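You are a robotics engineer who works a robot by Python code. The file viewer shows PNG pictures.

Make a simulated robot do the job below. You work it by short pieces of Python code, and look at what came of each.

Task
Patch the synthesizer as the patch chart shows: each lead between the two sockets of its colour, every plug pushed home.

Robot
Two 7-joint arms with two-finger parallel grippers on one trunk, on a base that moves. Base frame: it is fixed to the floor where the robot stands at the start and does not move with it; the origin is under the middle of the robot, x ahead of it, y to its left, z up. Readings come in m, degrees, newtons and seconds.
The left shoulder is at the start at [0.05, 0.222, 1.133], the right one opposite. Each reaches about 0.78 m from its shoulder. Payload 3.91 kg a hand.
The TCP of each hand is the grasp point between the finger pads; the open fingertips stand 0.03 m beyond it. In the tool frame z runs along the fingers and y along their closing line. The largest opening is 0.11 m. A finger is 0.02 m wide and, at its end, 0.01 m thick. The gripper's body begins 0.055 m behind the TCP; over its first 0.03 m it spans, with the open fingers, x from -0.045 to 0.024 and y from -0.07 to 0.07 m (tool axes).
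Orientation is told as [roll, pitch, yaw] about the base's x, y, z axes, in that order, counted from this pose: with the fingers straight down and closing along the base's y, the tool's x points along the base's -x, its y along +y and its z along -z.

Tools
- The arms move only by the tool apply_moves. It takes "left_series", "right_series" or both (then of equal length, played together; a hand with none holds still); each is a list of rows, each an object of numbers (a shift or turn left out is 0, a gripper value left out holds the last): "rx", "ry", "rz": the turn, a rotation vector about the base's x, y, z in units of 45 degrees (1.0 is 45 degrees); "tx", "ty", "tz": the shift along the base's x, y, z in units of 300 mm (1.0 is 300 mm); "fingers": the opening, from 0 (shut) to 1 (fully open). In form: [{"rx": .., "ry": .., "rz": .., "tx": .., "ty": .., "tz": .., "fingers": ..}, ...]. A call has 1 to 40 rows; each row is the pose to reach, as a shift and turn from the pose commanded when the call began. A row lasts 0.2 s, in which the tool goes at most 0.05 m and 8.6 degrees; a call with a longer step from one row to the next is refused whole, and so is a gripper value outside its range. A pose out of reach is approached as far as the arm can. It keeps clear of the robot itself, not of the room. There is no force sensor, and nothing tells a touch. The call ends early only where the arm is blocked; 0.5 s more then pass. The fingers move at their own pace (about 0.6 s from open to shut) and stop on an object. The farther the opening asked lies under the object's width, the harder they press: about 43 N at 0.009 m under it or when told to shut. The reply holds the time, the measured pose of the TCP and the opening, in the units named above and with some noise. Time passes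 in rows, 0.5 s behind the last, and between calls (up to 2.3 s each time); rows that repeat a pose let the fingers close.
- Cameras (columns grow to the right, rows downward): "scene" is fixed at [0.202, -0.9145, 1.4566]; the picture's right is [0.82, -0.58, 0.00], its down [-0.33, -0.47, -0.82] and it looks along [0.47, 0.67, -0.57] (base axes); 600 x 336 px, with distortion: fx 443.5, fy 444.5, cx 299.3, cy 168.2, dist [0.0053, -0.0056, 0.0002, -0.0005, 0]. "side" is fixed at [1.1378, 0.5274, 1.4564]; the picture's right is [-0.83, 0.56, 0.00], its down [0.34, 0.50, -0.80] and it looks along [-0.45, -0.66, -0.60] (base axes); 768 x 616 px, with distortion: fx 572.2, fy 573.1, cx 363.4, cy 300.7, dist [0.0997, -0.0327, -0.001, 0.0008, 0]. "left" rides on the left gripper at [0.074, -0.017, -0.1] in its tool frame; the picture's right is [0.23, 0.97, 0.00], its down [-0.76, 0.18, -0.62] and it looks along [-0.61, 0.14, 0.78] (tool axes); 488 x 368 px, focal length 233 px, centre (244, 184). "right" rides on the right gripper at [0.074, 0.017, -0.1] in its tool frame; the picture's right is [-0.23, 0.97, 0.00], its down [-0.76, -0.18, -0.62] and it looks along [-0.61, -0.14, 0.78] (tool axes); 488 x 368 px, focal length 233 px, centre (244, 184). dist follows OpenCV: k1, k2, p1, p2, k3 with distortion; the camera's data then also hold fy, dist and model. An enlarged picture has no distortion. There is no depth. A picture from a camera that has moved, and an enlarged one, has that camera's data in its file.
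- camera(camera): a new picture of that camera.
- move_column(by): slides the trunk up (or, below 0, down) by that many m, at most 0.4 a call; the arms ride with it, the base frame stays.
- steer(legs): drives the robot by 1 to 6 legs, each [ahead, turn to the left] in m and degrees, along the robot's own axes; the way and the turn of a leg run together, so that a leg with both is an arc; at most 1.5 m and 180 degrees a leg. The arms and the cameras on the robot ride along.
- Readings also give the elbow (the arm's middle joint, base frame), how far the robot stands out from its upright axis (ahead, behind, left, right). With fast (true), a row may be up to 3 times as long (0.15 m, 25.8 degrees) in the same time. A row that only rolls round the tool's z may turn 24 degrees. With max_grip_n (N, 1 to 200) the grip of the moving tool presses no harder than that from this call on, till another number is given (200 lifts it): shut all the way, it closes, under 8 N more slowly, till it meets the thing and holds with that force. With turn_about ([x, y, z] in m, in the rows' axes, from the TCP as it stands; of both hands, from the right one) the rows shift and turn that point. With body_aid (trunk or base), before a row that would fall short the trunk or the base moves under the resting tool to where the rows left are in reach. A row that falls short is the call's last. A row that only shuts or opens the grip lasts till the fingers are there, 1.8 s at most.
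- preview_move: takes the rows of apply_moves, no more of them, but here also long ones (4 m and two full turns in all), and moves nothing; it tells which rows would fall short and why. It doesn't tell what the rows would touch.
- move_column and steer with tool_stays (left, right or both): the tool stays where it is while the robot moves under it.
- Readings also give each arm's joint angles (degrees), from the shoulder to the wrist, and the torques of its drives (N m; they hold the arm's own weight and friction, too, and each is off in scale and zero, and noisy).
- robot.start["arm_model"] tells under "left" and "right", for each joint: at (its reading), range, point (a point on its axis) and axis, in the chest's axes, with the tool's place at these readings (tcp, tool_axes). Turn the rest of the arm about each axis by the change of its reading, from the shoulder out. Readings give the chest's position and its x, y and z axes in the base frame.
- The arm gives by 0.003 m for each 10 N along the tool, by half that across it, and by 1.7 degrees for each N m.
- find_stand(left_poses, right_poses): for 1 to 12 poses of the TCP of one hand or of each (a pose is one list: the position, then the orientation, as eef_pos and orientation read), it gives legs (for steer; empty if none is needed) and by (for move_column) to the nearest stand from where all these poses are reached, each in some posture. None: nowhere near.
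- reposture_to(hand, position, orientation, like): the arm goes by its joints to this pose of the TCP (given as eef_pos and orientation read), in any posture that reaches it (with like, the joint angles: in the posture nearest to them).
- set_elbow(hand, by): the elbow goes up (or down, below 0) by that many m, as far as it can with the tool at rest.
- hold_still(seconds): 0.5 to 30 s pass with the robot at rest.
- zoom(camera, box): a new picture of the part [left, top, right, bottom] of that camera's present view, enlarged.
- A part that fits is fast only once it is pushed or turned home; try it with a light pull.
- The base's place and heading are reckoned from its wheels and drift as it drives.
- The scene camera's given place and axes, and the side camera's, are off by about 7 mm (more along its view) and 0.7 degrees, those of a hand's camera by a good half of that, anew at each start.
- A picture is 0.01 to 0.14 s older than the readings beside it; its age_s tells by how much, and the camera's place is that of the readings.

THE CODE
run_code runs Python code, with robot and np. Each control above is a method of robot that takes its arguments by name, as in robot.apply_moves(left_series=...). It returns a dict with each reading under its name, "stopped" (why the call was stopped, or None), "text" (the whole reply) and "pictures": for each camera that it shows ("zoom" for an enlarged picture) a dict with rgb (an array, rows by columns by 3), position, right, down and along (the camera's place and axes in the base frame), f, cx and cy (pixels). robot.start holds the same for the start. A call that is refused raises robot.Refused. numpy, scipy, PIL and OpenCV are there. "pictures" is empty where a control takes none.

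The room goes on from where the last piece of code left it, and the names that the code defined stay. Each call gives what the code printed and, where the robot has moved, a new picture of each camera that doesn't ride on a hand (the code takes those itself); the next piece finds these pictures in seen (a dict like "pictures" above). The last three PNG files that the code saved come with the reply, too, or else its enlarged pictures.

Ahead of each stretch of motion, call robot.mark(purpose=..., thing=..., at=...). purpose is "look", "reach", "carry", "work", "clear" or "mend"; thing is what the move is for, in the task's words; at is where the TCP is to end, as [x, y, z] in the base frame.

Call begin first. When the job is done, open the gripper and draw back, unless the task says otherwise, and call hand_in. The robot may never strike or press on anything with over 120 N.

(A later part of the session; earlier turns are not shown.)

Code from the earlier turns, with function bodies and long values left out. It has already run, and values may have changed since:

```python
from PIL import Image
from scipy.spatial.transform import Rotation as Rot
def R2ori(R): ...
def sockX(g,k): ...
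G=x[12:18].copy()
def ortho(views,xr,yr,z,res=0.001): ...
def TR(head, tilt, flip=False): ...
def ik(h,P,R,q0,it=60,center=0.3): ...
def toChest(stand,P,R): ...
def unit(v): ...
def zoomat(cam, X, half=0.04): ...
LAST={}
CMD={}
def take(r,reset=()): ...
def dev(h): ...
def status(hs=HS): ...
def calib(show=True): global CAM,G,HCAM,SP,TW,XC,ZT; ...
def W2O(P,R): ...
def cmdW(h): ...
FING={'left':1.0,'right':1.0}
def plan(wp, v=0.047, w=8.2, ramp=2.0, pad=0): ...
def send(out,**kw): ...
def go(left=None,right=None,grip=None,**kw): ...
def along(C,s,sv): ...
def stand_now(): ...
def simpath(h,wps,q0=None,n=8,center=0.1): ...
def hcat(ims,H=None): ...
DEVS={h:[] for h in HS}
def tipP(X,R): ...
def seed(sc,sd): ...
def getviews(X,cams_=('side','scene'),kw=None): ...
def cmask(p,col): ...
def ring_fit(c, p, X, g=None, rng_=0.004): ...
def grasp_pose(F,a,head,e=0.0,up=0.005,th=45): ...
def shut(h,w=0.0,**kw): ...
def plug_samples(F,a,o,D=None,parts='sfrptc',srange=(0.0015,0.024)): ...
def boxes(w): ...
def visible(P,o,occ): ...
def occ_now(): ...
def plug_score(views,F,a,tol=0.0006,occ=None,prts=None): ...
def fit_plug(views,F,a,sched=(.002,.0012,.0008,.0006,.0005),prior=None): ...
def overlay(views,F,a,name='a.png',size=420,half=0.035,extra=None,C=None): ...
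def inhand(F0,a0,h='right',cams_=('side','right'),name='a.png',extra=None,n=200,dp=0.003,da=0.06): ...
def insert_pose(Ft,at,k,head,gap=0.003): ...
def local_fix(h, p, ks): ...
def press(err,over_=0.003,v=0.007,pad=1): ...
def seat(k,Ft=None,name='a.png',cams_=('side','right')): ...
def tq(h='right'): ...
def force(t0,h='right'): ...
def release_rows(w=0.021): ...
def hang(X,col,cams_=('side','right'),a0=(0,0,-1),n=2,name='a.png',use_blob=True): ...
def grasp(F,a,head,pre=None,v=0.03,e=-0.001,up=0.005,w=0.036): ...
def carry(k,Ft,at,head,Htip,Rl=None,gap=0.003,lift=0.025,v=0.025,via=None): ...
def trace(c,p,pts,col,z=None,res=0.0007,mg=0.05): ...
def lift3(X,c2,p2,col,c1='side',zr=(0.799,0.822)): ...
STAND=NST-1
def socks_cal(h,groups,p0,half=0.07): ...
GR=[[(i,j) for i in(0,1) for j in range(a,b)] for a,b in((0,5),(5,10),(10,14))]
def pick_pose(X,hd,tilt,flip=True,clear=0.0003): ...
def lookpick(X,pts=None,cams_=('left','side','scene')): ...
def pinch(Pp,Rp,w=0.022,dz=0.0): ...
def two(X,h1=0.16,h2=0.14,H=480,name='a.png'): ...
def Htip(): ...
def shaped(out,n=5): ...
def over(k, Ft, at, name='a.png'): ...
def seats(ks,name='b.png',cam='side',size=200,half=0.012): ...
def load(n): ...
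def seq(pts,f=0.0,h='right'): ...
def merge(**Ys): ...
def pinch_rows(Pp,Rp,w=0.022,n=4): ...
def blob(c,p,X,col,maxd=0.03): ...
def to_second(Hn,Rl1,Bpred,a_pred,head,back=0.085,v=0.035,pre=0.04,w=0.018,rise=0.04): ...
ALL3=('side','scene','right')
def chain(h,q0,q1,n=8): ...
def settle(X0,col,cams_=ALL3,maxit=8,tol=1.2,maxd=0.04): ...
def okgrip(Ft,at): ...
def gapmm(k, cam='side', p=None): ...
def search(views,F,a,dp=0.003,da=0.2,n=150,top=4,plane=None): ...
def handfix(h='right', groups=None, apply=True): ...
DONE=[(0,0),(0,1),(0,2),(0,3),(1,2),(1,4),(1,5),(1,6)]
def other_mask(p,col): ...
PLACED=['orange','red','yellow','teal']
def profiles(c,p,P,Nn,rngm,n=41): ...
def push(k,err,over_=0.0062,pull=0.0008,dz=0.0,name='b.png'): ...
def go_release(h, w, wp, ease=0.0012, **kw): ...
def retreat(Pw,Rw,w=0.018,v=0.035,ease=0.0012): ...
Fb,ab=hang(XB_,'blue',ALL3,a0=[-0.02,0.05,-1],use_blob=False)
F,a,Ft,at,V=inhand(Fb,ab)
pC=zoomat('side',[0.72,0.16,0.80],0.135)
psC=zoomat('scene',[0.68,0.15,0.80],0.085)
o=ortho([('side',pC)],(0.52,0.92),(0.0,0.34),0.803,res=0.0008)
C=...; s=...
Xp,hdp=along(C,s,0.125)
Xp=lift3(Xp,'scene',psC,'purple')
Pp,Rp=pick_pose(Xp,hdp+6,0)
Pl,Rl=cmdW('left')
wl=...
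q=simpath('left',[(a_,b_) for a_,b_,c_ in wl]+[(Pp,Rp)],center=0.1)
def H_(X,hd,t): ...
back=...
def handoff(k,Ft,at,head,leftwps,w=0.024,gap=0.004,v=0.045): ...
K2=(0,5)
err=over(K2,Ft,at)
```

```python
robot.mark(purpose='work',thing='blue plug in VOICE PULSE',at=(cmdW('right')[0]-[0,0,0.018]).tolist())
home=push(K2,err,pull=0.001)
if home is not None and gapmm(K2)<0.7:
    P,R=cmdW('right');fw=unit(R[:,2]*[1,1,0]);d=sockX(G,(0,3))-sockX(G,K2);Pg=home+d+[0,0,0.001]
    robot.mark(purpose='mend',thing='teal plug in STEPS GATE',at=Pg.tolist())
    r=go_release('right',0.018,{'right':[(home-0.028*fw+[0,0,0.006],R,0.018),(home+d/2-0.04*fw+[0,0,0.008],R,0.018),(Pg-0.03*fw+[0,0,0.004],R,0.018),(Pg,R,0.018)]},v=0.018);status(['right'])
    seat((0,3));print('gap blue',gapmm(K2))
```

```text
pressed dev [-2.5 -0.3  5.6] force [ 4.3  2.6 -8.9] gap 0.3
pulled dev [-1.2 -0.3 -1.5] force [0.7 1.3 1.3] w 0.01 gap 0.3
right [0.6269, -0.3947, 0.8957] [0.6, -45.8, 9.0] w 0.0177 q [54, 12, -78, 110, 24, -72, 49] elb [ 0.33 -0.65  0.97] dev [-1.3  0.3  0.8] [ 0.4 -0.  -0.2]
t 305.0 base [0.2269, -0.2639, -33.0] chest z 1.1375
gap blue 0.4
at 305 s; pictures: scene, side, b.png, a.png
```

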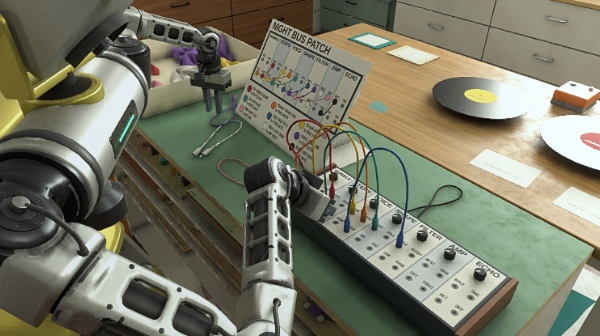

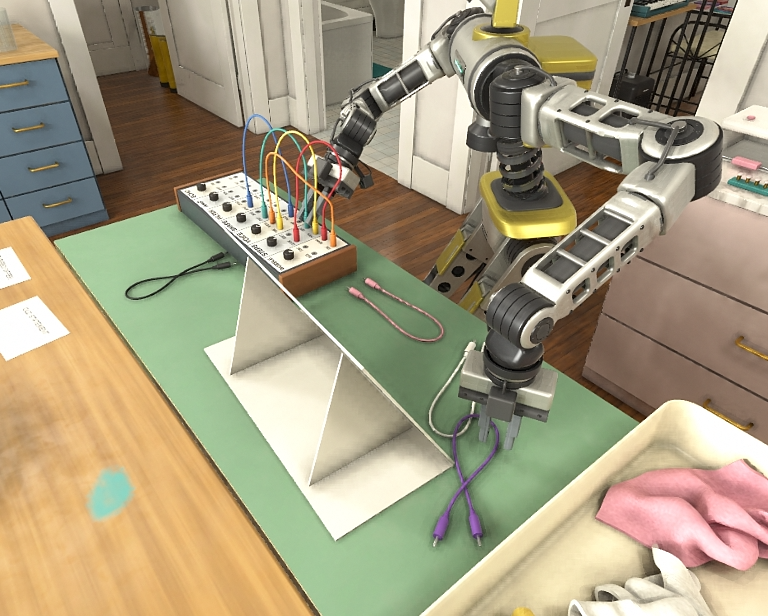

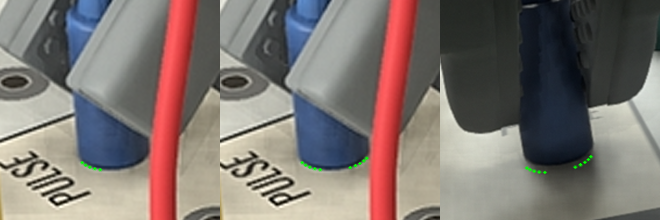

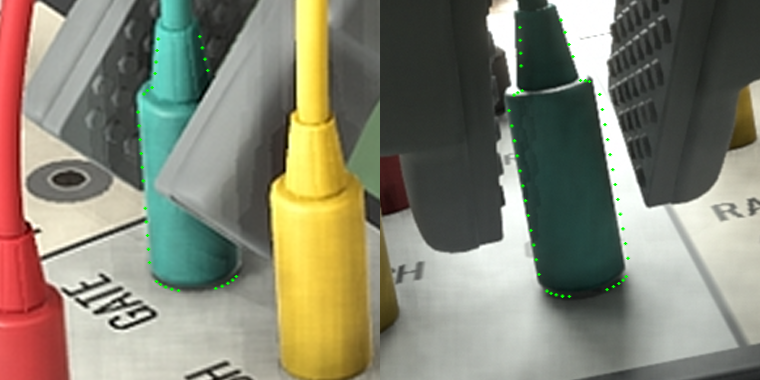

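```python
def repress(k,raised):
    P,R=cmdW('right');fw=unit(R[:,2]*[1,1,0]);t0=tq();home=P-[0,0,raised];deep=home+[0,0,-0.0062]+0.001*fw
    send({'right':seq([P,home-[0,0,0.002],deep,deep,deep])});print('pressed',dev('right')[0],force(t0),gapmm(k))
    send({'right':seq([home-[0,0,0.001],home+[0,0,0.001]])});g=gapmm(k);print('pulled',dev('right')[0],force(t0),g);return g
g=repress((0,3),0.0009)
lookpick(Xp,cams_=('left','scene'))
DONE+=[(1,8),(0,5)];PLACED.append('blue')
if g<0.7:
    robot.mark(purpose='reach',thing='purple lead',at=Pp.tolist())
    send(merge(right=retreat([0.575,-0.59,0.96],TR(8,45)),left=pinch_rows(Pp+[0,0,0.0002],Rp)));status()
    print('gaps',[gapmm(k) for k in DONE]);seats(DONE,size=130)
```

```text
pressed [-0.9 -0.8  6.9] [ 3.3  1.  -9.7] 0.3
pulled [ 0.2 -0.6 -0.2] [ 0.7  0.3 -0.6] 0.3
left [0.6942, 0.2075, 0.8301] [0.2, 0.0, 32.5] w 0.0026 q [81, 118, -109, 88, -84, 63, -147] elb [0.44 0.19 1.15] dev [ 1.7  0.9 -1.1] [ 0.2  0.1 -0. ]
right [0.5681, -0.5857, 0.9597] [0.3, -45.1, 7.4] w 0.0361 q [59, 47, -63, 122, 52, -63, 31] elb [ 0.2  -0.75  1.03] dev [-1.1  0.2 -0.3] [ 0.2 -0.1 -0.1]
t 310.2 base [0.2269, -0.2639, -33.0] chest z 1.1374
gaps [0.2, 0.4, 0.3, 0.4, 0.4, 0.3, 0.3, 0.4, 0.3, 0.4]
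at 310 s; pictures: scene, side, a.png, b.png
```

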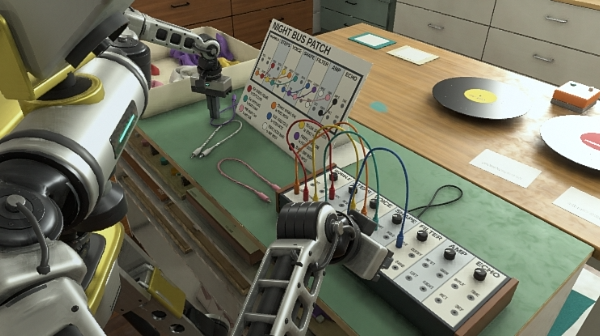

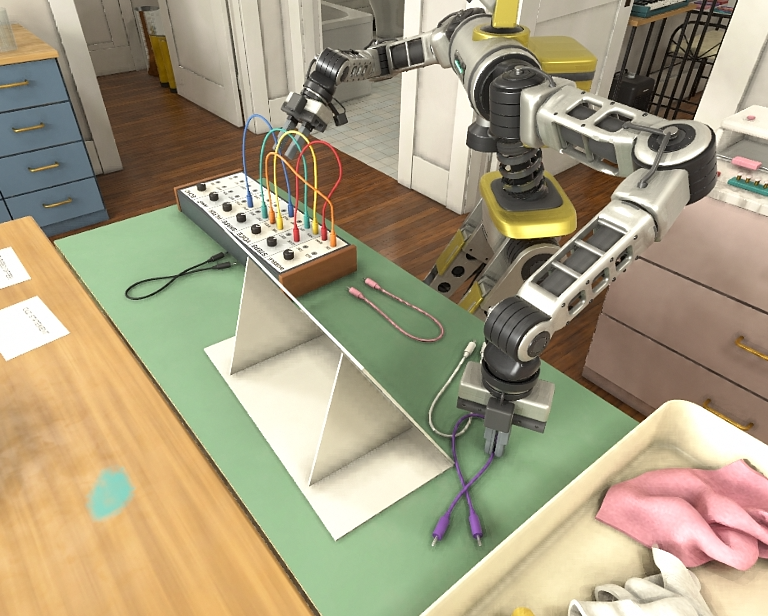

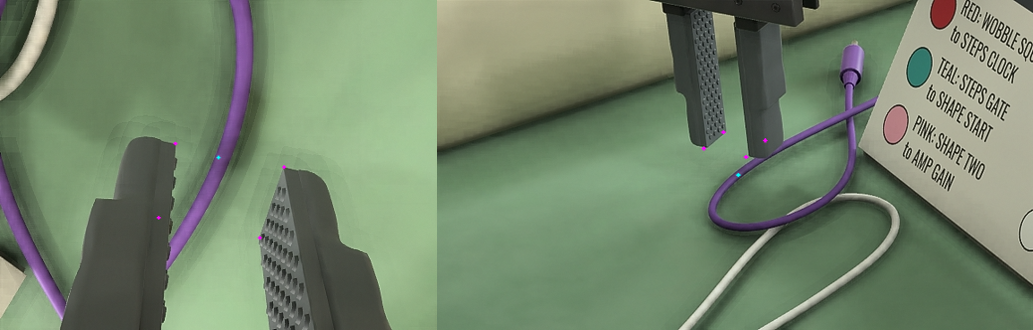

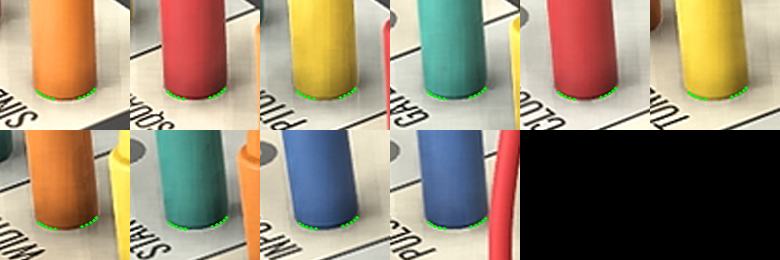

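```python
COL='purple'
wp=[H_([0.69,0.215,0.92],-138,0),H_([0.685,0.215,1.02],-120,6),H_([0.68,0.20,1.12],-100,14)]
robot.mark(purpose='carry',thing='purple lead',at=[0.62,-0.55,1.19])
go(left=wp,v=0.022);status(['left'])
sn=stand_now();q0=np.array(LAST['left_joint angles'])
for Ht in([0.585,-0.27,1.17],[0.575,-0.40,1.17]):
    P,R,_=H_(Ht,-68,30);Pc,Rc=toChest(sn,*W2O(P,R))
    q,e,mg,pts=ik('left',Pc,Rc,[115,55,-75,125,-70,88,38],center=0.0);print(q.round(),round(e,4),chain('left',q0,q,8).round(2).tolist())
```

```text
left [0.6795, 0.2104, 1.1469] [0.1, 13.9, 79.7] w 0.0026 q [44, 130, -52, 68, -52, 106, -114] elb [0.42 0.16 1.27] dev [-0.5  0.2 -0.3] [0.1 0.1 0. ]
t 314.0 base [0.2269, -0.2639, -33.0] chest z 1.1381
[123.  70. -67. 132. -60.  95.  37.] 0.0 [[0.68, 0.2, 1.12], [0.7, 0.14, 1.08], [0.72, 0.07, 1.06], [0.73, -0.01, 1.06], [0.72, -0.08, 1.08], [0.7, -0.15, 1.11], [0.67, -0.2, 1.14], [0.63, -0.24, 1.16], [0.58, -0.27, 1.17]]
[121.  43. -74. 121. -73.  88.  49.] 0.0 [[0.68, 0.2, 1.12], [0.72, 0.14, 1.06], [0.75, 0.05, 1.03], [0.77, -0.04, 1.03], [0.76, -0.14, 1.05], [0.74, -0.23, 1.08], [0.7, -0.31, 1.12], [0.64, -0.36, 1.15], [0.57, -0.4, 1.17]]
at 314 s; pictures: scene, side
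```

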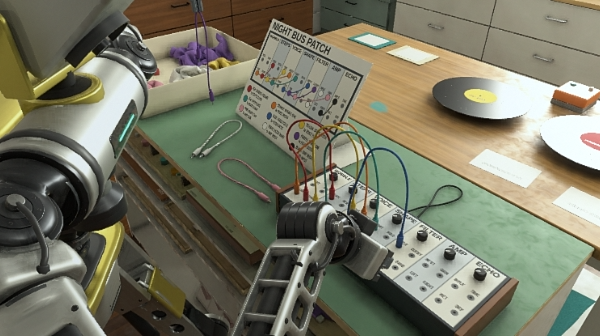

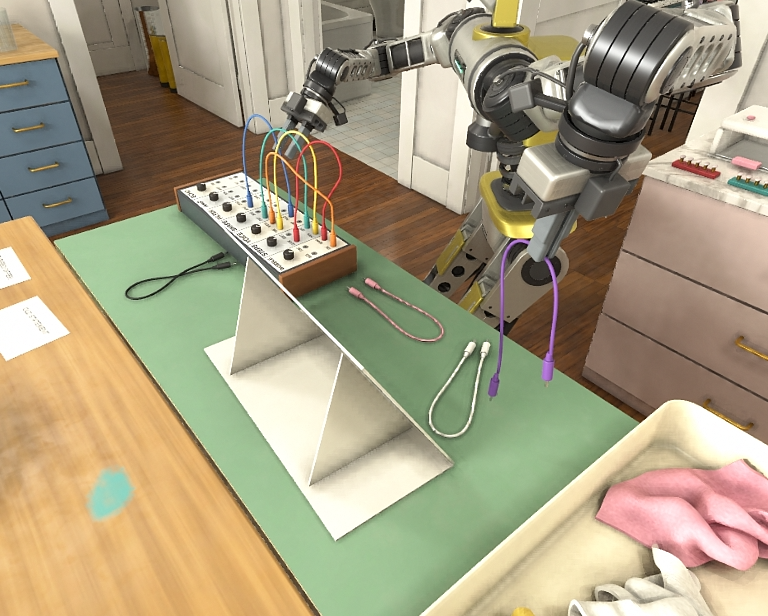

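```python
wp=[H_([0.665,0.09,1.145],-84,24),H_([0.65,-0.04,1.16],-70,30)]
q1=simpath('left',[(a_,b_) for a_,b_,c_ in wp],center=0.05)
P,R,_=H_([0.592,-0.245,1.17],-68,30);Po,Ro=W2O(P,R);Pc,Rc=toChest(sn,Po,Ro)
q,e,mg,pts=ik('left',Pc,Rc,[118,72,-68,132,-60,95,32],center=0.0);ch=chain('left',q1,q,6);print(q.round(),round(e,4),ch.round(2).tolist())
if ch[:,2].min()>1.11:
    send(shaped(plan({'left':wp},v=0.035,ramp=3)));status(['left'])
    ch=chain('left',np.array(LAST['left_joint angles']),q,6);print(ch.round(2).tolist())
    if ch[:,2].min()>1.11:
        r=take(robot.reposture_to(hand='left',position=Po.tolist(),orientation=R2ori(Ro).tolist(),like=q.tolist()));CMD['left']=[Po,Ro];DEVS['left']=[];status(['left'])
        if LAST['left_joint angles'][0]>60 and not r['stopped']:
            wp=[H_([0.58,-0.38,1.17],-68,30),H_([0.585,-0.49,1.17],-70,30),H_([0.628,-0.555,1.165],-70,30)]
            send(shaped(plan({'left':wp},v=0.035,ramp=3)));status()
            handfix()
            XA,Xm=settle(Htip()+[0.013,-0.028,-0.225],'purple',maxit=10)
            FA,aA=hang(XA,'purple',ALL3,use_blob=False)
```

```text
[0.664 0.101 1.171] [49, 139, -50, 90, -36, 97, -83] margin 8 err 0.0 elbow [0.37 0.15 1.29]
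   [ 0.645 -0.027  1.184] [60, 137, -38, 114, -35, 85, -43] margin 7 err 0.0 elbow [0.36 0.17 1.26]
[122.  75. -64. 132. -58.  97.  33.] 0.0 [[0.65, -0.04, 1.16], [0.65, -0.07, 1.14], [0.64, -0.11, 1.13], [0.63, -0.15, 1.13], [0.62, -0.18, 1.14], [0.61, -0.22, 1.15], [0.59, -0.24, 1.17]]
left [0.6428, -0.0246, 1.1841] [0.2, 30.1, 109.8] w 0.0025 q [66, 132, -37, 114, -40, 89, -37] elb [0.37 0.18 1.23] dev [ 0.1 -1.5 -0.1] [-0.2  0.1  0. ]
t 320.6 base [0.2269, -0.2639, -33.0] chest z 1.1372
[[0.65, -0.04, 1.16], [0.65, -0.07, 1.14], [0.64, -0.11, 1.14], [0.64, -0.15, 1.14], [0.62, -0.18, 1.15], [0.61, -0.22, 1.16], [0.59, -0.24, 1.17]]
left [0.5832, -0.2283, 1.1943] [-0.1, 29.9, 111.4] w 0.0025 q [126, 75, -69, 132, -58, 96, 32] elb [0.6 0.1 1.2] dev [ 0.2 -0.3  0.1] [ 0.1 -0.  -0.2]
t 323.6 base [0.2269, -0.2639, -33.0] chest z 1.138
left [0.6177, -0.5381, 1.1908] [0.3, 30.0, 109.9] w 0.0024 q [117, 19, -84, 87, -81, 80, 35] elb [ 0.65 -0.18  1.27] dev [ 0.  -0.1  1.6] [-0.1  0.2  0.1]
right [0.568, -0.586, 0.9601] [0.3, -45.1, 7.4] w 0.0361 q [59, 47, -64, 122, 52, -63, 31] elb [ 0.2  -0.75  1.03] dev [-1.2 -0.1  0.1] [ 0.2 -0.1 -0.1]
t 327.7 base [0.2269, -0.2639, -33.0] chest z 1.135
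sockets 14 hand shift mm [-0.6  0.3  0.7] turn deg [ 0.14  0.02 -0.11] rms 0.38
rounds 10 ['side', 'scene', 'right'] sd [3.0, 2.8, 3.5] last [ 0.6463 -0.5852  0.9456] miss 8.4 mean [ 0.6473 -0.5875  0.943 ] miss 6.6
plug [ 0.6456 -0.5821  0.9316] tilt x 2.4 y 1.8 score 21.6
at 336 s; pictures: scene, side, a.png
```

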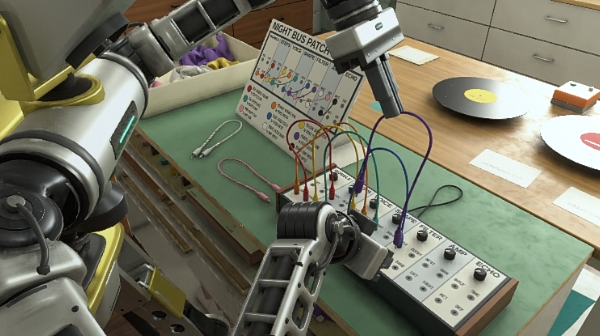

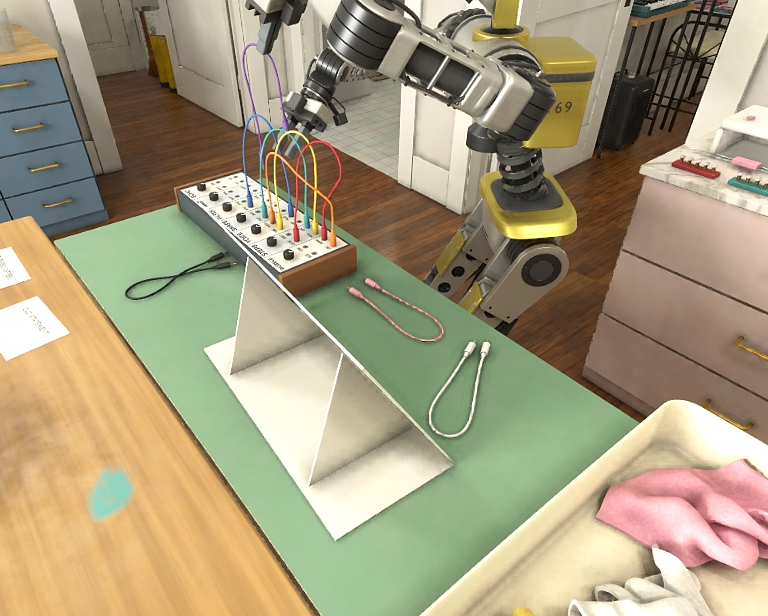

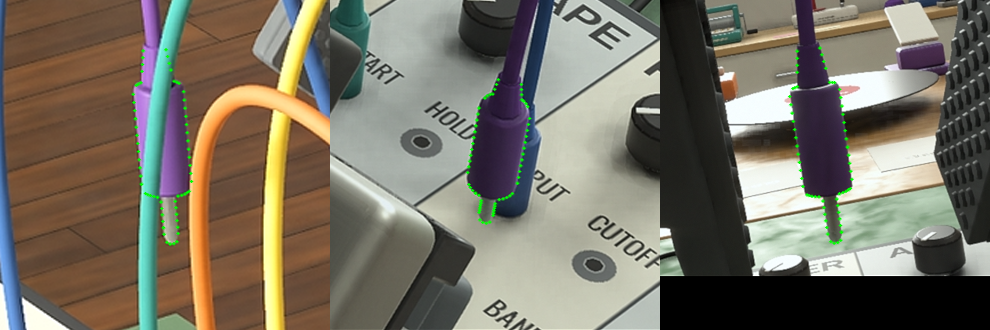

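```python
def first(Fm,am,head,K,H,thing,pre=None,lift=0.015):
    global F,a,Ft,at,V
    robot.mark(purpose='reach',thing='first plug of the %s lead'%COL,at=grasp_pose(Fm,am,head)[0].tolist())
    grasp(Fm,am,head,pre=pre,v=0.025,w=0.038,e=0.0);handfix()
    F,a,Ft,at,V=inhand(Fm,am,name='c.png',dp=0.004,n=260)
    return okgrip(Ft,at)
Fm=np.array([0.642,-0.586,0.9313]);am=unit([0.008,-0.005,-1]);K1=(1,9)
ok=first(Fm,am,8,K1,None,None);print(ok)
Bp=Htip()+[-0.012,0.045,-0.14];ps_=zoomat('scene',Bp,0.05);pd_=zoomat('side',Bp,0.05);print(blob('scene',ps_,Bp,COL),blob('side',pd_,Bp,COL),(seed((359,183),(287,131))-Htip()).round(3))
```

```text
right [0.6215, -0.584, 0.9652] [-0.6, -45.6, 8.0] w 0.0103 q [63, 38, -64, 111, 52, -63, 28] elb [ 0.24 -0.74  1.03] dev [-0.2  0.   0.9] [-0.  -0.2 -0.1]
t 338.0 base [0.2269, -0.2639, -33.0] chest z 1.1351
sockets 12 hand shift mm [0.4 0.1 0.9] turn deg [-0.09 -0.1   0.  ] rms 0.3
plug [ 0.6374 -0.5868  0.9318] tilt x 2.0 y -0.2 score 19.0 in tool [17.1 -0.1 30.2] ay -0.000 pitch 43.6
finger above face 5.2 mm, axis ahead -5.2 mm
True
None [-0.13329216 -0.30090688  1.        ] [-0.01   0.047 -0.144]
at 338 s; pictures: scene, side, c.png
```

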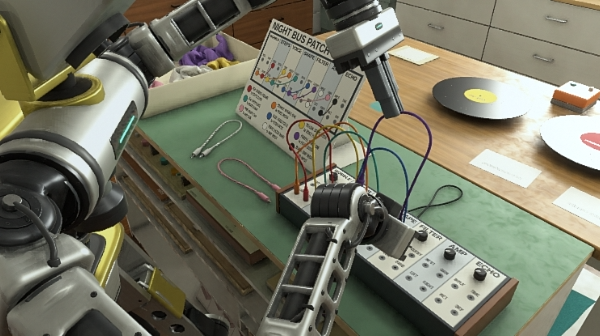

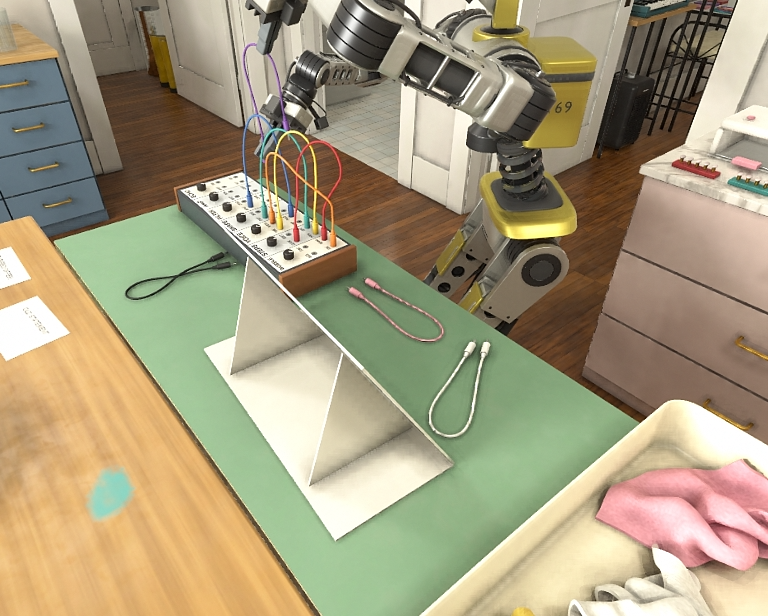

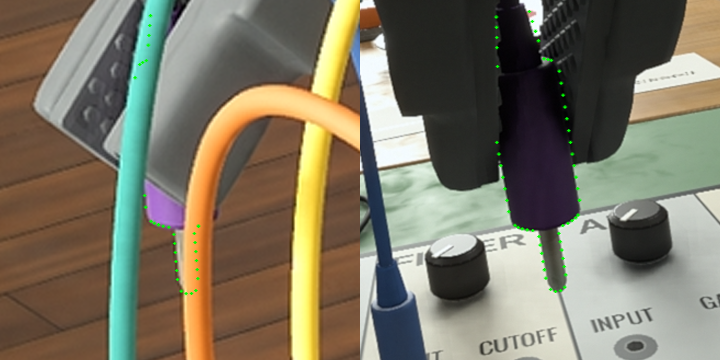

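```python
Boff=np.array([-0.01,0.047,-0.144])
robot.mark(purpose='carry',thing='purple plug to FILTER CUTOFF',at=insert_pose(Ft,at,K1,8)[0].tolist())
carry(K1,Ft,at,8,[0.635,-0.545,1.085],gap=0.004,lift=0.015,v=0.022)
err=over(K1,Ft,at)
```

```text
left [0.6258, -0.5266, 1.1089] [0.3, 30.0, 109.9] w 0.0024 q [111, 24, -90, 98, -88, 72, 40] elb [ 0.66 -0.16  1.24] dev [ 1.1  1.4 -0.3] [-0.1  0.2  0.1]
right [0.6884, -0.5732, 0.9085] [0.4, -43.4, 7.4] w 0.0103 q [62, 25, -68, 92, 50, -58, 22] elb [ 0.3  -0.71  1.01] dev [-2.4 -0.8 -3.5] [0.3 0.2 0. ]
t 340.0 base [0.2269, -0.2639, -33.0] chest z 1.1355
hand shift [-1.81 -0.32 -1.47] tip - socket mm [-1.81 -0.32  2.53] sockets [(1, 9)] score 22.6 res 1.2
at 340 s; pictures: scene, side, a.png
```

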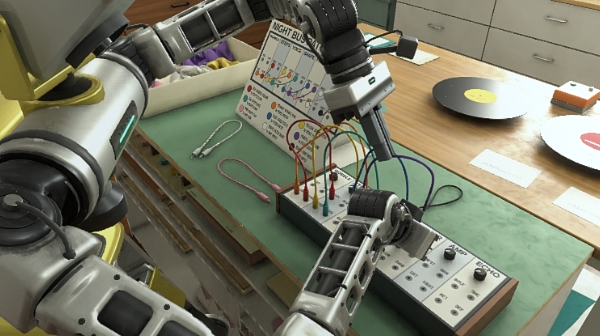

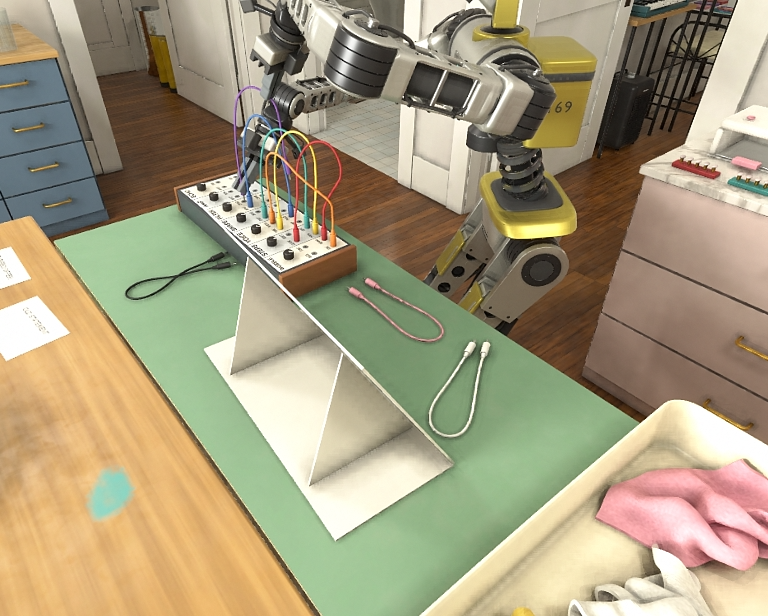

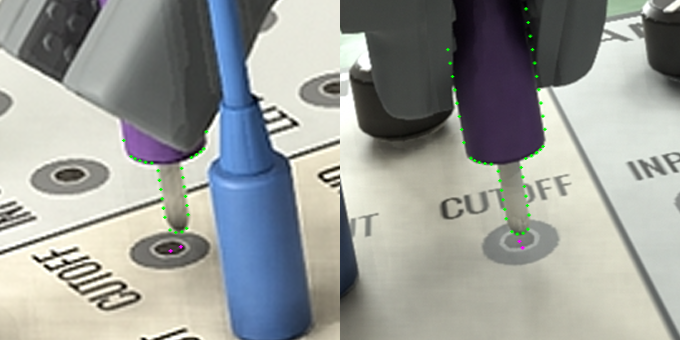

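```python
robot.mark(purpose='work',thing='purple plug in FILTER CUTOFF',at=(cmdW('right')[0]-[0,0,0.017]).tolist())
home=push(K1,err,pull=0.001)
if home is not None and gapmm(K1)<0.7:
    Hn=np.array([0.637,-0.553,1.085]);Bp=Hn+Boff
    to_second(Hn,None,Bp,[-0.04,0.1,-1],10,back=0.105,rise=0.04)
    DONE.append(K1);print('gap',gapmm(K1));handfix()
    XB_,Xm=settle(Bp,COL,maxit=4);Fb,ab=hang(XB_,COL,ALL3,a0=[-0.04,0.1,-1],use_blob=False)
```

```text
pressed dev [-2.7 -2.2  6.2] force [ 10.3   1.6 -10.4] gap 0.9
pulled dev [-1.5 -2.  -1. ] force [ 5.1  1.8 -0.1] w 0.0103 gap 0.8
at 343 s; pictures: scene, side, b.png
```

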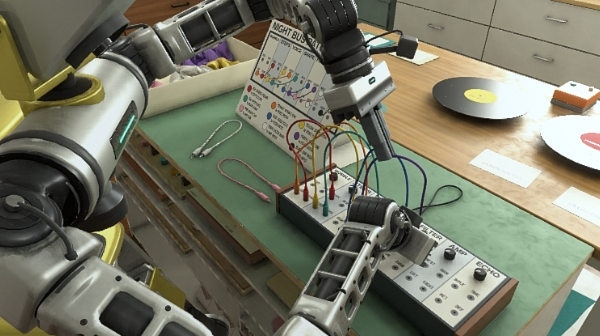

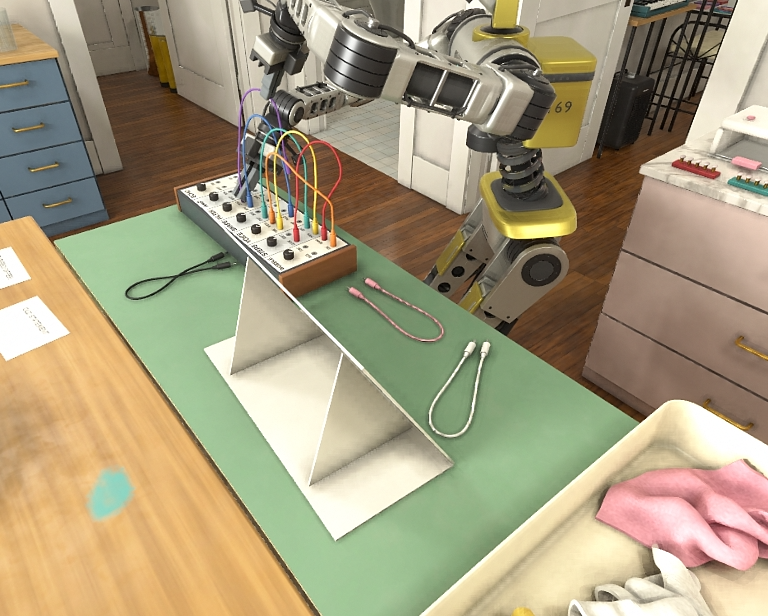

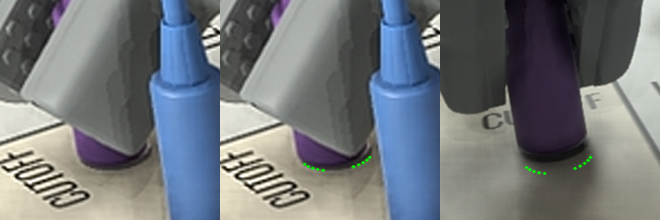

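```python
S=sockX(G,K1);CMDsave=[c.copy() for c in CMD['right']]
t=handfix(apply=True,groups=[[(0,8),(0,9),(0,10),(1,10),(1,11),(0,11),(1,7),(0,7)],GR[2]])
P,R=cmdW('right');F2,a2,Ft2,at2,V=inhand(P+R@Ft,R@at,dp=0.001,da=0.03,extra=[S]);print('F-S',((F2-S)*1000).round(2))
CMD['right']=CMDsave
```

```text
sockets 10 hand shift mm [-1.1 -0.5 -1.2] turn deg [ 0.04  0.09 -0.05] rms 0.45
plug [ 0.705  -0.5749  0.8603] tilt x -3.2 y -0.4 score 16.0 in tool [18.4 -0.1 30.7] ay 0.000 pitch 46.7
F-S [ 0.03 -0.17 -0.09]
at 343 s; pictures: a.png
```

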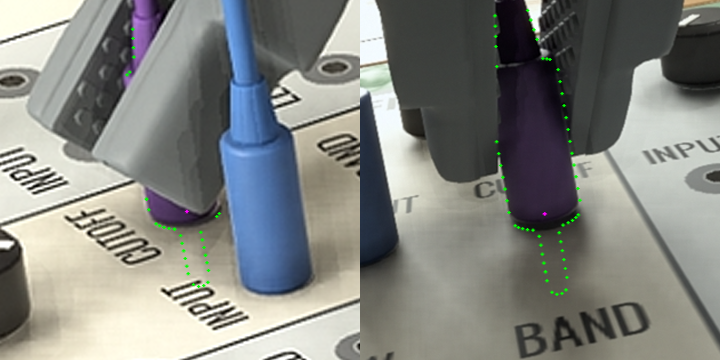

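```python
P,R=cmdW('right');t0b=tq();Q=Rot.from_rotvec([0,np.radians(-3.0),0]).as_matrix();Sx=S-t
P1=Sx+Q@(P-Sx)+[-0.0007,0.0003,-0.0012];R1=Q@R
rv=Rot.from_matrix(W2O(P1,R1)[1]@CMD['right'][1].T).as_rotvec()
Y=seq([P1,P1+[0.0002,0,-0.003],P1+[0.0005,0,-0.0068],P1+[0.0005,0,-0.0068],P1+[0.0005,0,-0.0068]]);Y[:,3:6]=rv
robot.mark(purpose='mend',thing='purple plug in FILTER CUTOFF',at=P1.tolist())
send({'right':Y});print('pressed',dev('right')[0],force(t0b),gapmm(K1))
def close2(k,name='a.png',size=240):
    S=sockX(G,k);V=getviews(S+[0,0,0.002],('side','right'));V=[(c_,p,dict(parts='f')) for c_,p,_ in V]
    im=overlay(V,S,np.array([0,0,-1.]),None,size=size,half=0.011,C=S+[0,0,0.002]);im=(255*(im/255.)**0.6).astype(np.uint8)
    if name:Image.fromarray(im).save(name)
    return im
i1=close2(K1,None)
send({'right':seq([P1+[0,0,-0.001],P1+[0,0,0.0008]])});print('pulled',dev('right')[0],force(t0b),gapmm(K1))
Image.fromarray(np.hstack([i1,close2(K1,None)])).save('a.png')
```

```text
pressed [-0.6 -1.   4.3] [ 0.4  1.8 -8.1] 0.5
pulled [ 0.2 -1.  -3.2] [-0.9  0.9  0.8] 0.4
at 345 s; pictures: scene, side, a.png
```

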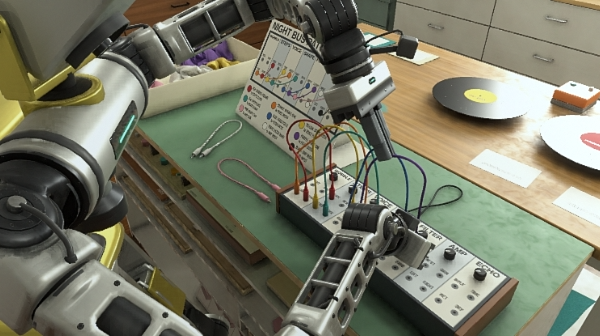

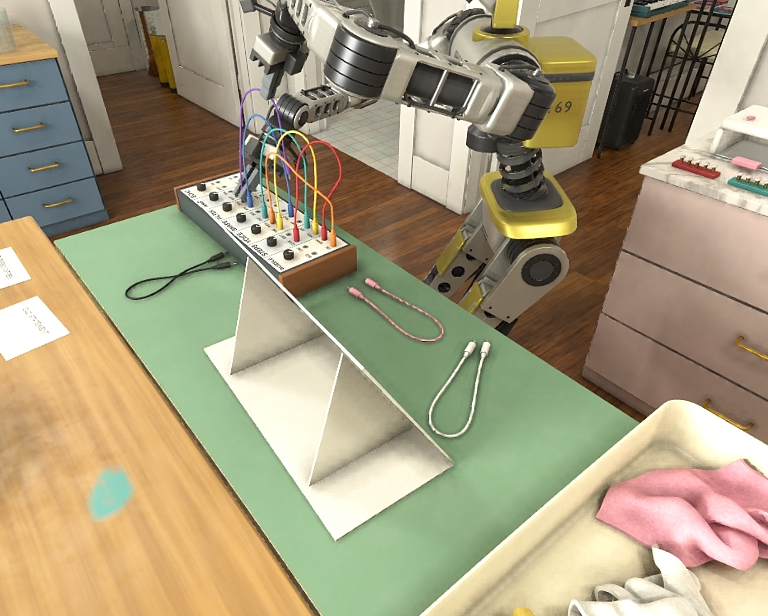

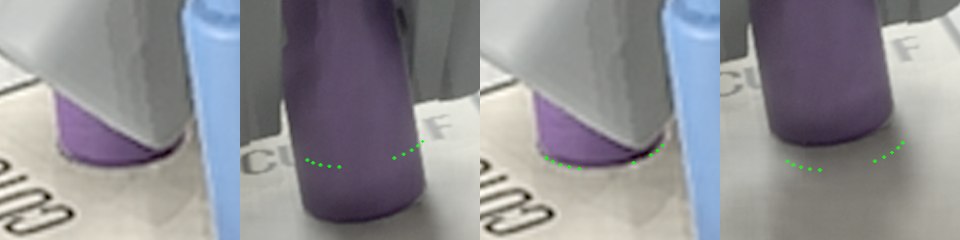

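```python
Hn=np.array([0.637,-0.553,1.085]);Bp=Hn+Boff
to_second(Hn,None,Bp,[-0.04,0.1,-1],10,back=0.105,rise=0.04)
DONE.append(K1);print('gap',gapmm(K1));handfix()
XB_,Xm=settle(Bp,COL,maxit=4);Fb,ab=hang(XB_,COL,ALL3,a0=[-0.04,0.1,-1],use_blob=False)
```

```text
left [0.6264, -0.5367, 1.1115] [0.3, 30.0, 109.9] w 0.0024 q [111, 22, -90, 96, -88, 72, 39] elb [ 0.66 -0.17  1.24] dev [-0.3 -0.6  2.3] [-0.1  0.2  0.1]
right [0.5681, -0.5126, 0.9614] [8.4, -43.4, 3.8] w 0.0356 q [58, 38, -64, 125, 50, -69, 39] elb [ 0.24 -0.74  1.01] dev [-0.8  0.8 -1.2] [0.1 0.  0.1]
t 347.4 base [0.2269, -0.2639, -33.0] chest z 1.1378
gap 0.5
sockets 13 hand shift mm [-0.5  0.1 -1.1] turn deg [-0.01  0.05  0.04] rms 0.27
rounds 4 ['scene', 'right'] sd [0.0, 0.0] last [ 0.6276 -0.5126  0.9444] miss 2.3 mean [ 0.6276 -0.5126  0.9444] miss 2.3
plug [ 0.6234 -0.5121  0.9337] tilt x -3.2 y 8.0 score 20.0
at 347 s; pictures: scene, side, a.png
```

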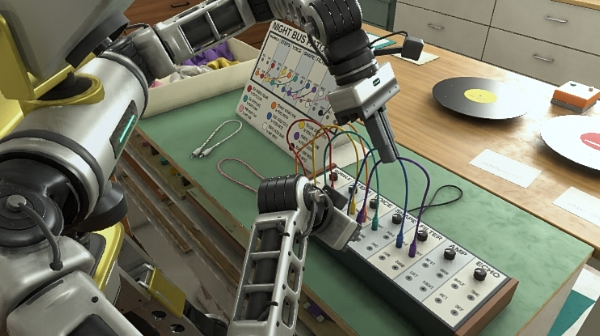

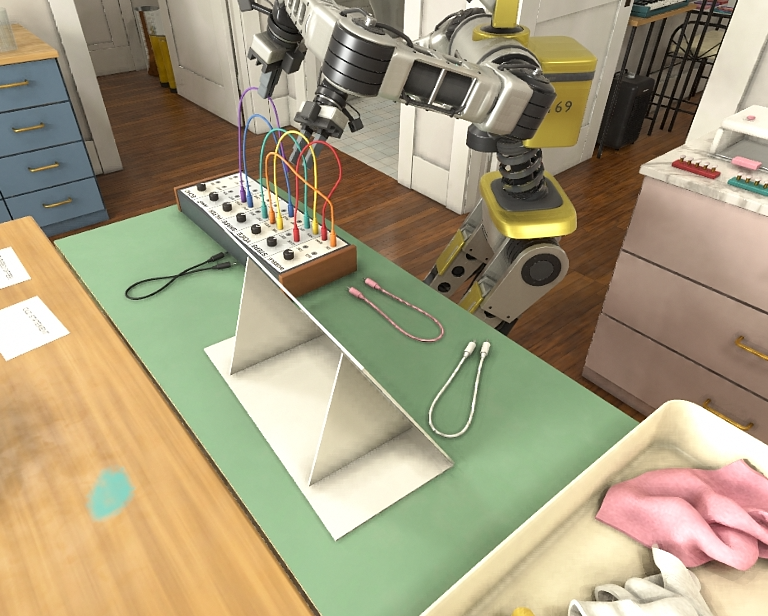

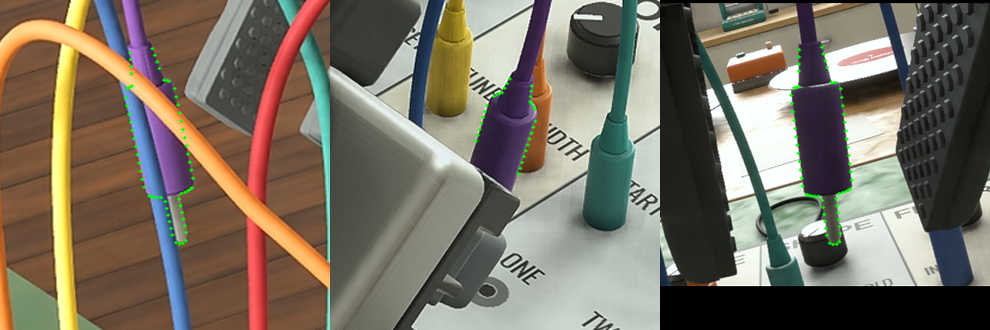

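```python
grasp(Fb,ab,10,v=0.025,e=0.0);handfix()
F,a,Ft,at,V=inhand(Fb,ab);print(okgrip(Ft,at))
pB=zoomat('side',[0.61,-0.12,0.80],0.10)
C,s,im=trace('side',pB,[(0.648,-0.188),(0.645,-0.08),(0.61,-0.018),(0.578,-0.07),(0.607,-0.188)],'pink',mg=0.06);print(s[-1])
Image.fromarray(im).save('b.png')
for sv in(.12,.13,.14):X,hd=along(C,s,sv);print(sv,X.round(4),round(hd))
Xn,hdn=along(C,s,0.13);Pp,Rp=pick_pose(Xn,hdn-180,10);Pl,Rl=cmdW('left')
wl=[(Pl+[0.0,0.025,0.07],Rl,0.024),([0.65,-0.27,1.16],TR(-78,22,1),0.024)]
wl2=[([0.655,-0.10,1.02],Rp,0.022),(Pp+[0,0,0.02],Rp,0.022)]
q=simpath('left',[(a_,b_) for a_,b_,c_ in wl+wl2]+[(Pp,Rp)],center=0.05)
back=[H_([0.645,-0.09,0.93],-82,8),H_([0.645,-0.13,1.03],-80,12),H_([0.635,-0.17,1.11],-78,20),H_([0.59,-0.28,1.165],-72,26),H_([0.575,-0.45,1.17],-70,24),H_([0.615,-0.565,1.165],-70,20)]
q=simpath('left',[(a_,b_) for a_,b_,c_ in back],q0=q,center=0.05)
```

```text
right [0.6043, -0.5146, 0.9666] [11.7, -42.8, 1.4] w 0.01 q [62, 33, -64, 116, 55, -67, 37] elb [ 0.26 -0.73  1.02] dev [-1.4  0.6 -0.2] [ 0.1 -0.1 -0. ]
t 349.1 base [0.2269, -0.2639, -33.0] chest z 1.1377
sockets 12 hand shift mm [-0.3 -0.3  0.6] turn deg [ 0.08 -0.02 -0.05] rms 0.24
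plug [ 0.6242 -0.5121  0.9337] tilt x -5.5 y 7.7 score 16.8 in tool [12.9 -0.  34.7] ay 0.000 pitch 47.4
finger above face 5.5 mm, axis ahead 1.3 mm
True
0.3681708507274198
0.12 [ 0.6431 -0.0672  0.8027] 98
0.13 [ 0.6415 -0.0573  0.8027] 103
0.14 [ 0.6385 -0.0478  0.8027] 112
   [ 0.632 -0.515  1.179] [118, 25, -86, 94, -81, 79, 35] margin 36 err 0.0 elbow [ 0.65 -0.15  1.27]
   [ 0.65 -0.27  1.16] [120, 68, -81, 120, -65, 94, 13] margin 21 err 0.0 elbow [0.63 0.06 1.21]
   [ 0.655 -0.1    1.02 ] [103, 105, -85, 134, -77, 96, -14] margin 10 err 0.0 elbow [0.5  0.17 1.13]
   [ 0.642 -0.062  0.852] [77, 112, -104, 132, -101, 59, -23] margin 8 err 0.0 elbow [0.47 0.18 1.15]
   [ 0.642 -0.062  0.832] [65, 109, -99, 131, -103, 51, -21] margin 12 err 0.0 elbow [0.49 0.18 1.17]
   [ 0.644 -0.086  0.958] [68, 112, -71, 137, -82, 76, -24] margin 7 err 0.0 elbow [0.47 0.18 1.18]
   [ 0.644 -0.124  1.057] [70, 104, -47, 134, -67, 91, -13] margin 7 err 0.0 elbow [0.51 0.17 1.17]
   [ 0.633 -0.161  1.136] [70, 91, -26, 129, -60, 102, 2] margin 11 err 0.0 elbow [0.56 0.14 1.15]
   [ 0.586 -0.268  1.19 ] [104, 61, -48, 129, -63, 104, 38] margin 7 err 0.0 elbow [0.65 0.02 1.19]
   [ 0.571 -0.439  1.196] [118, 30, -75, 108, -74, 92, 46] margin 12 err 0.0 elbow [ 0.66 -0.12  1.27]
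   [ 0.612 -0.556  1.191] [120, 10, -87, 74, -74, 88, 30] margin 24 err 0.0 elbow [ 0.62 -0.22  1.29]
at 349 s; pictures: scene, side, a.png, b.png
```

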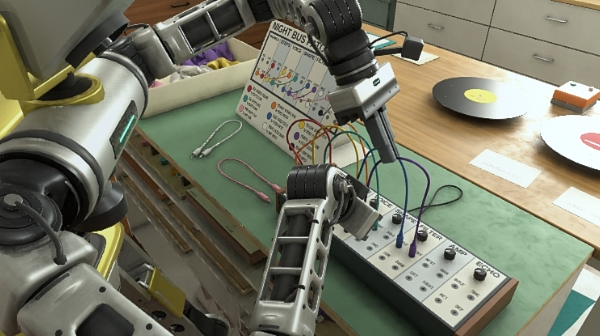

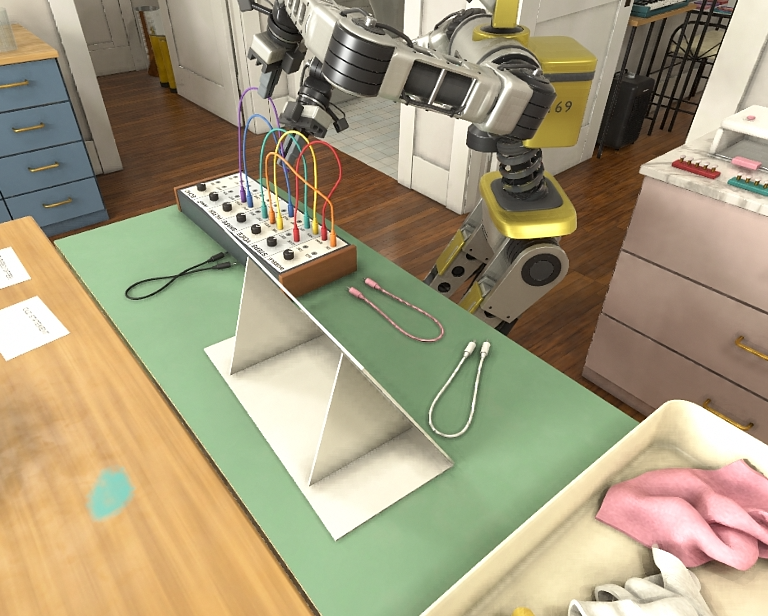

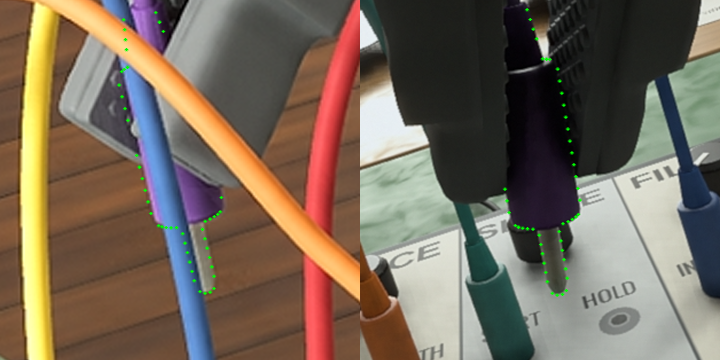

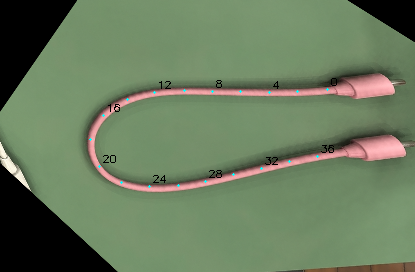

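```python
Ft=np.array([0.0131,0,0.0338]);at=unit([np.sin(np.radians(45.5)),0,np.cos(np.radians(45.5))])
K2=(0,6)
robot.mark(purpose='carry',thing='purple plug to SHAPE ONE',at=insert_pose(Ft,at,K2,10)[0].tolist())
handoff(K2,Ft,at,10,wl)
def over2(k,Ft,at):
    handfix(groups=[[(i,j) for i in(0,1) for j in range(max(0,k[1]-2),min(14,k[1]+3))],[(i,j) for i in(0,1) for j in range(max(k[1]+3,11),14)] or [(0,13),(1,13)]])
    P,R=cmdW('right');F,a,Ft2,at2,V=inhand(P+R@Ft,R@at,name=None,n=40,dp=0.001,da=0.02)
    e1=F+0.014*a-sockX(G,k);print('fit err',(e1*1000).round(2))
    return over(k,Ft2,at2),a
err,a=over2(K2,Ft,at)
```

```text
left [0.6439, -0.2675, 1.1609] [0.1, 22.1, 101.4] w 0.0246 q [117, 68, -77, 121, -65, 95, 14] elb [0.63 0.06 1.2 ] dev [-2.2 -1.2  0.9] [-0.1  0.1 -0.3]
right [0.633, -0.4853, 0.9123] [0.5, -45.5, 9.3] w 0.01 q [58, 25, -72, 111, 36, -65, 39] elb [ 0.29 -0.7   0.99] dev [0.2 0.4 0.9] [ 0.3  0.1 -0. ]
t 351.9 base [0.2269, -0.2639, -33.0] chest z 1.1375
sockets 7 hand shift mm [ 0.7 -0.1  0.7] turn deg [ 0.29  0.04 -0.07] rms 0.46
plug [ 0.6542 -0.4867  0.8786] tilt x -0.4 y 0.2 score 20.8 in tool [12.9 -0.  34.8] ay 0.000 pitch 45.9
fit err [1.36 0.25 4.18]
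hand shift [-0.03 -0.01  0.09] tip - socket mm [1.34 0.24 4.27] sockets [(0, 6), (0, 7), (1, 7)] score 20.8 res 0.3
at 352 s; pictures: scene, side, a.png
```

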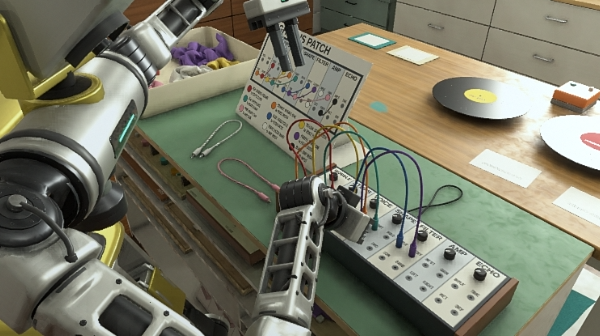

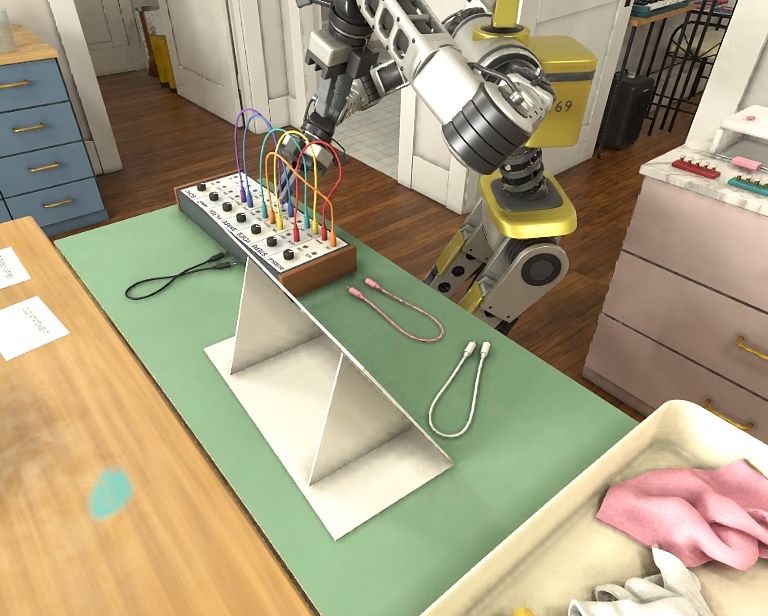

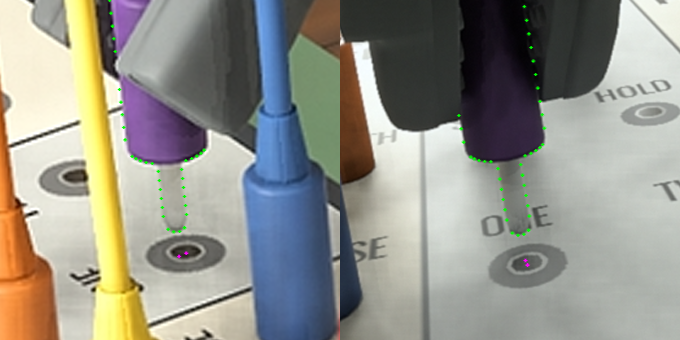

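```python
import inspect
def push(k,err,over_=0.0062,pull=0.001,dz=0.0,name='b.png',a=None):
    t0=tq();P,R=cmdW('right');fw=unit(R[:,2]*[1,1,0]);S=sockX(G,k);c=np.array([-err[0],-err[1],0]);gap=err[2]+dz;rv=np.zeros(3)
    if a is not None and np.hypot(a[0],a[1])>0.012:
        rv=np.cross(a,[0,0,-1]);tip=S+err;c=c+np.cross(rv,P-tip)
    home=P+c+[0,0,-(gap+0.014)];deep=home+[0,0,-over_]+0.0005*fw
    pts=([P+c] if np.linalg.norm(c)>0.0007 else [])+[P+c+[0,0,-0.3*gap],P+c+[0,0,-gap-0.001],home+[0,0,0.007],home+[0,0,0.001],(home+deep)/2,deep,deep,deep]
    Y=seq(pts);Y[:,3:6]=TW[STAND][1].T@rv
    send({'right':Y});d=dev('right')[0];print('pressed dev',d,'force',force(t0),'gap',gapmm(k))
    i1=overlay([('side',zoomat('side',S+[0,0,0.008]),dict(parts='f'))],S,np.array([0,0,-1.]),None,size=220,half=0.014,C=S+[0,0,0.004])
    if d[2]>10: Image.fromarray(i1).save(name);print('NOT IN');return None
    send({'right':seq([home-[0,0,0.001],home+[0,0,pull]])});print('pulled dev',dev('right')[0],'force',force(t0),'w',LAST['right_width'],'gap',gapmm(k))
    Image.fromarray(np.hstack([i1,close2(k,None,220)])).save(name);return home
robot.mark(purpose='work',thing='purple plug in SHAPE ONE',at=(cmdW('right')[0]-[0,0,0.018]).tolist())
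home=push(K2,err,a=a)
if home is not None and gapmm(K2)<0.65:
    DONE.append(K2);PLACED.append('purple')
    robot.mark(purpose='reach',thing='pink lead',at=Pp.tolist())
    YR=retreat([0.555,-0.62,0.96],TR(0,45));YL=plan({'left':wl2})['left'];y=np.zeros((3,7));y[:,6]=FING['left']
    send(merge(right=YR,left=np.r_[y,YL]));status()
    lookpick(Xn,cams_=('left','side'))
```

```text
pressed dev [-2.  -0.5  5.6] force [ -1.5   0.2 -10.3] gap 0.3
pulled dev [-1.3 -0.3 -1.5] force [-2.5  0.8 -1.1] w 0.01 gap 0.3
left [0.6369, -0.0585, 0.8524] [0.0, 10.1, 103.0] w 0.0223 q [97, 115, -119, 133, -104, 66, -25] elb [0.45 0.19 1.12] dev [-2.8 -0.7  0.2] [-0.1 -0.   0. ]
right [0.5479, -0.6153, 0.9586] [-0.2, -45.1, 0.1] w 0.0357 q [58, 52, -63, 126, 48, -64, 38] elb [ 0.17 -0.76  1.04] dev [-1.1  0.5 -1.4] [-0.1 -0.1  0.3]
t 357.9 base [0.2269, -0.2639, -33.0] chest z 1.1386
at 358 s; pictures: scene, side, b.png, a.png
```

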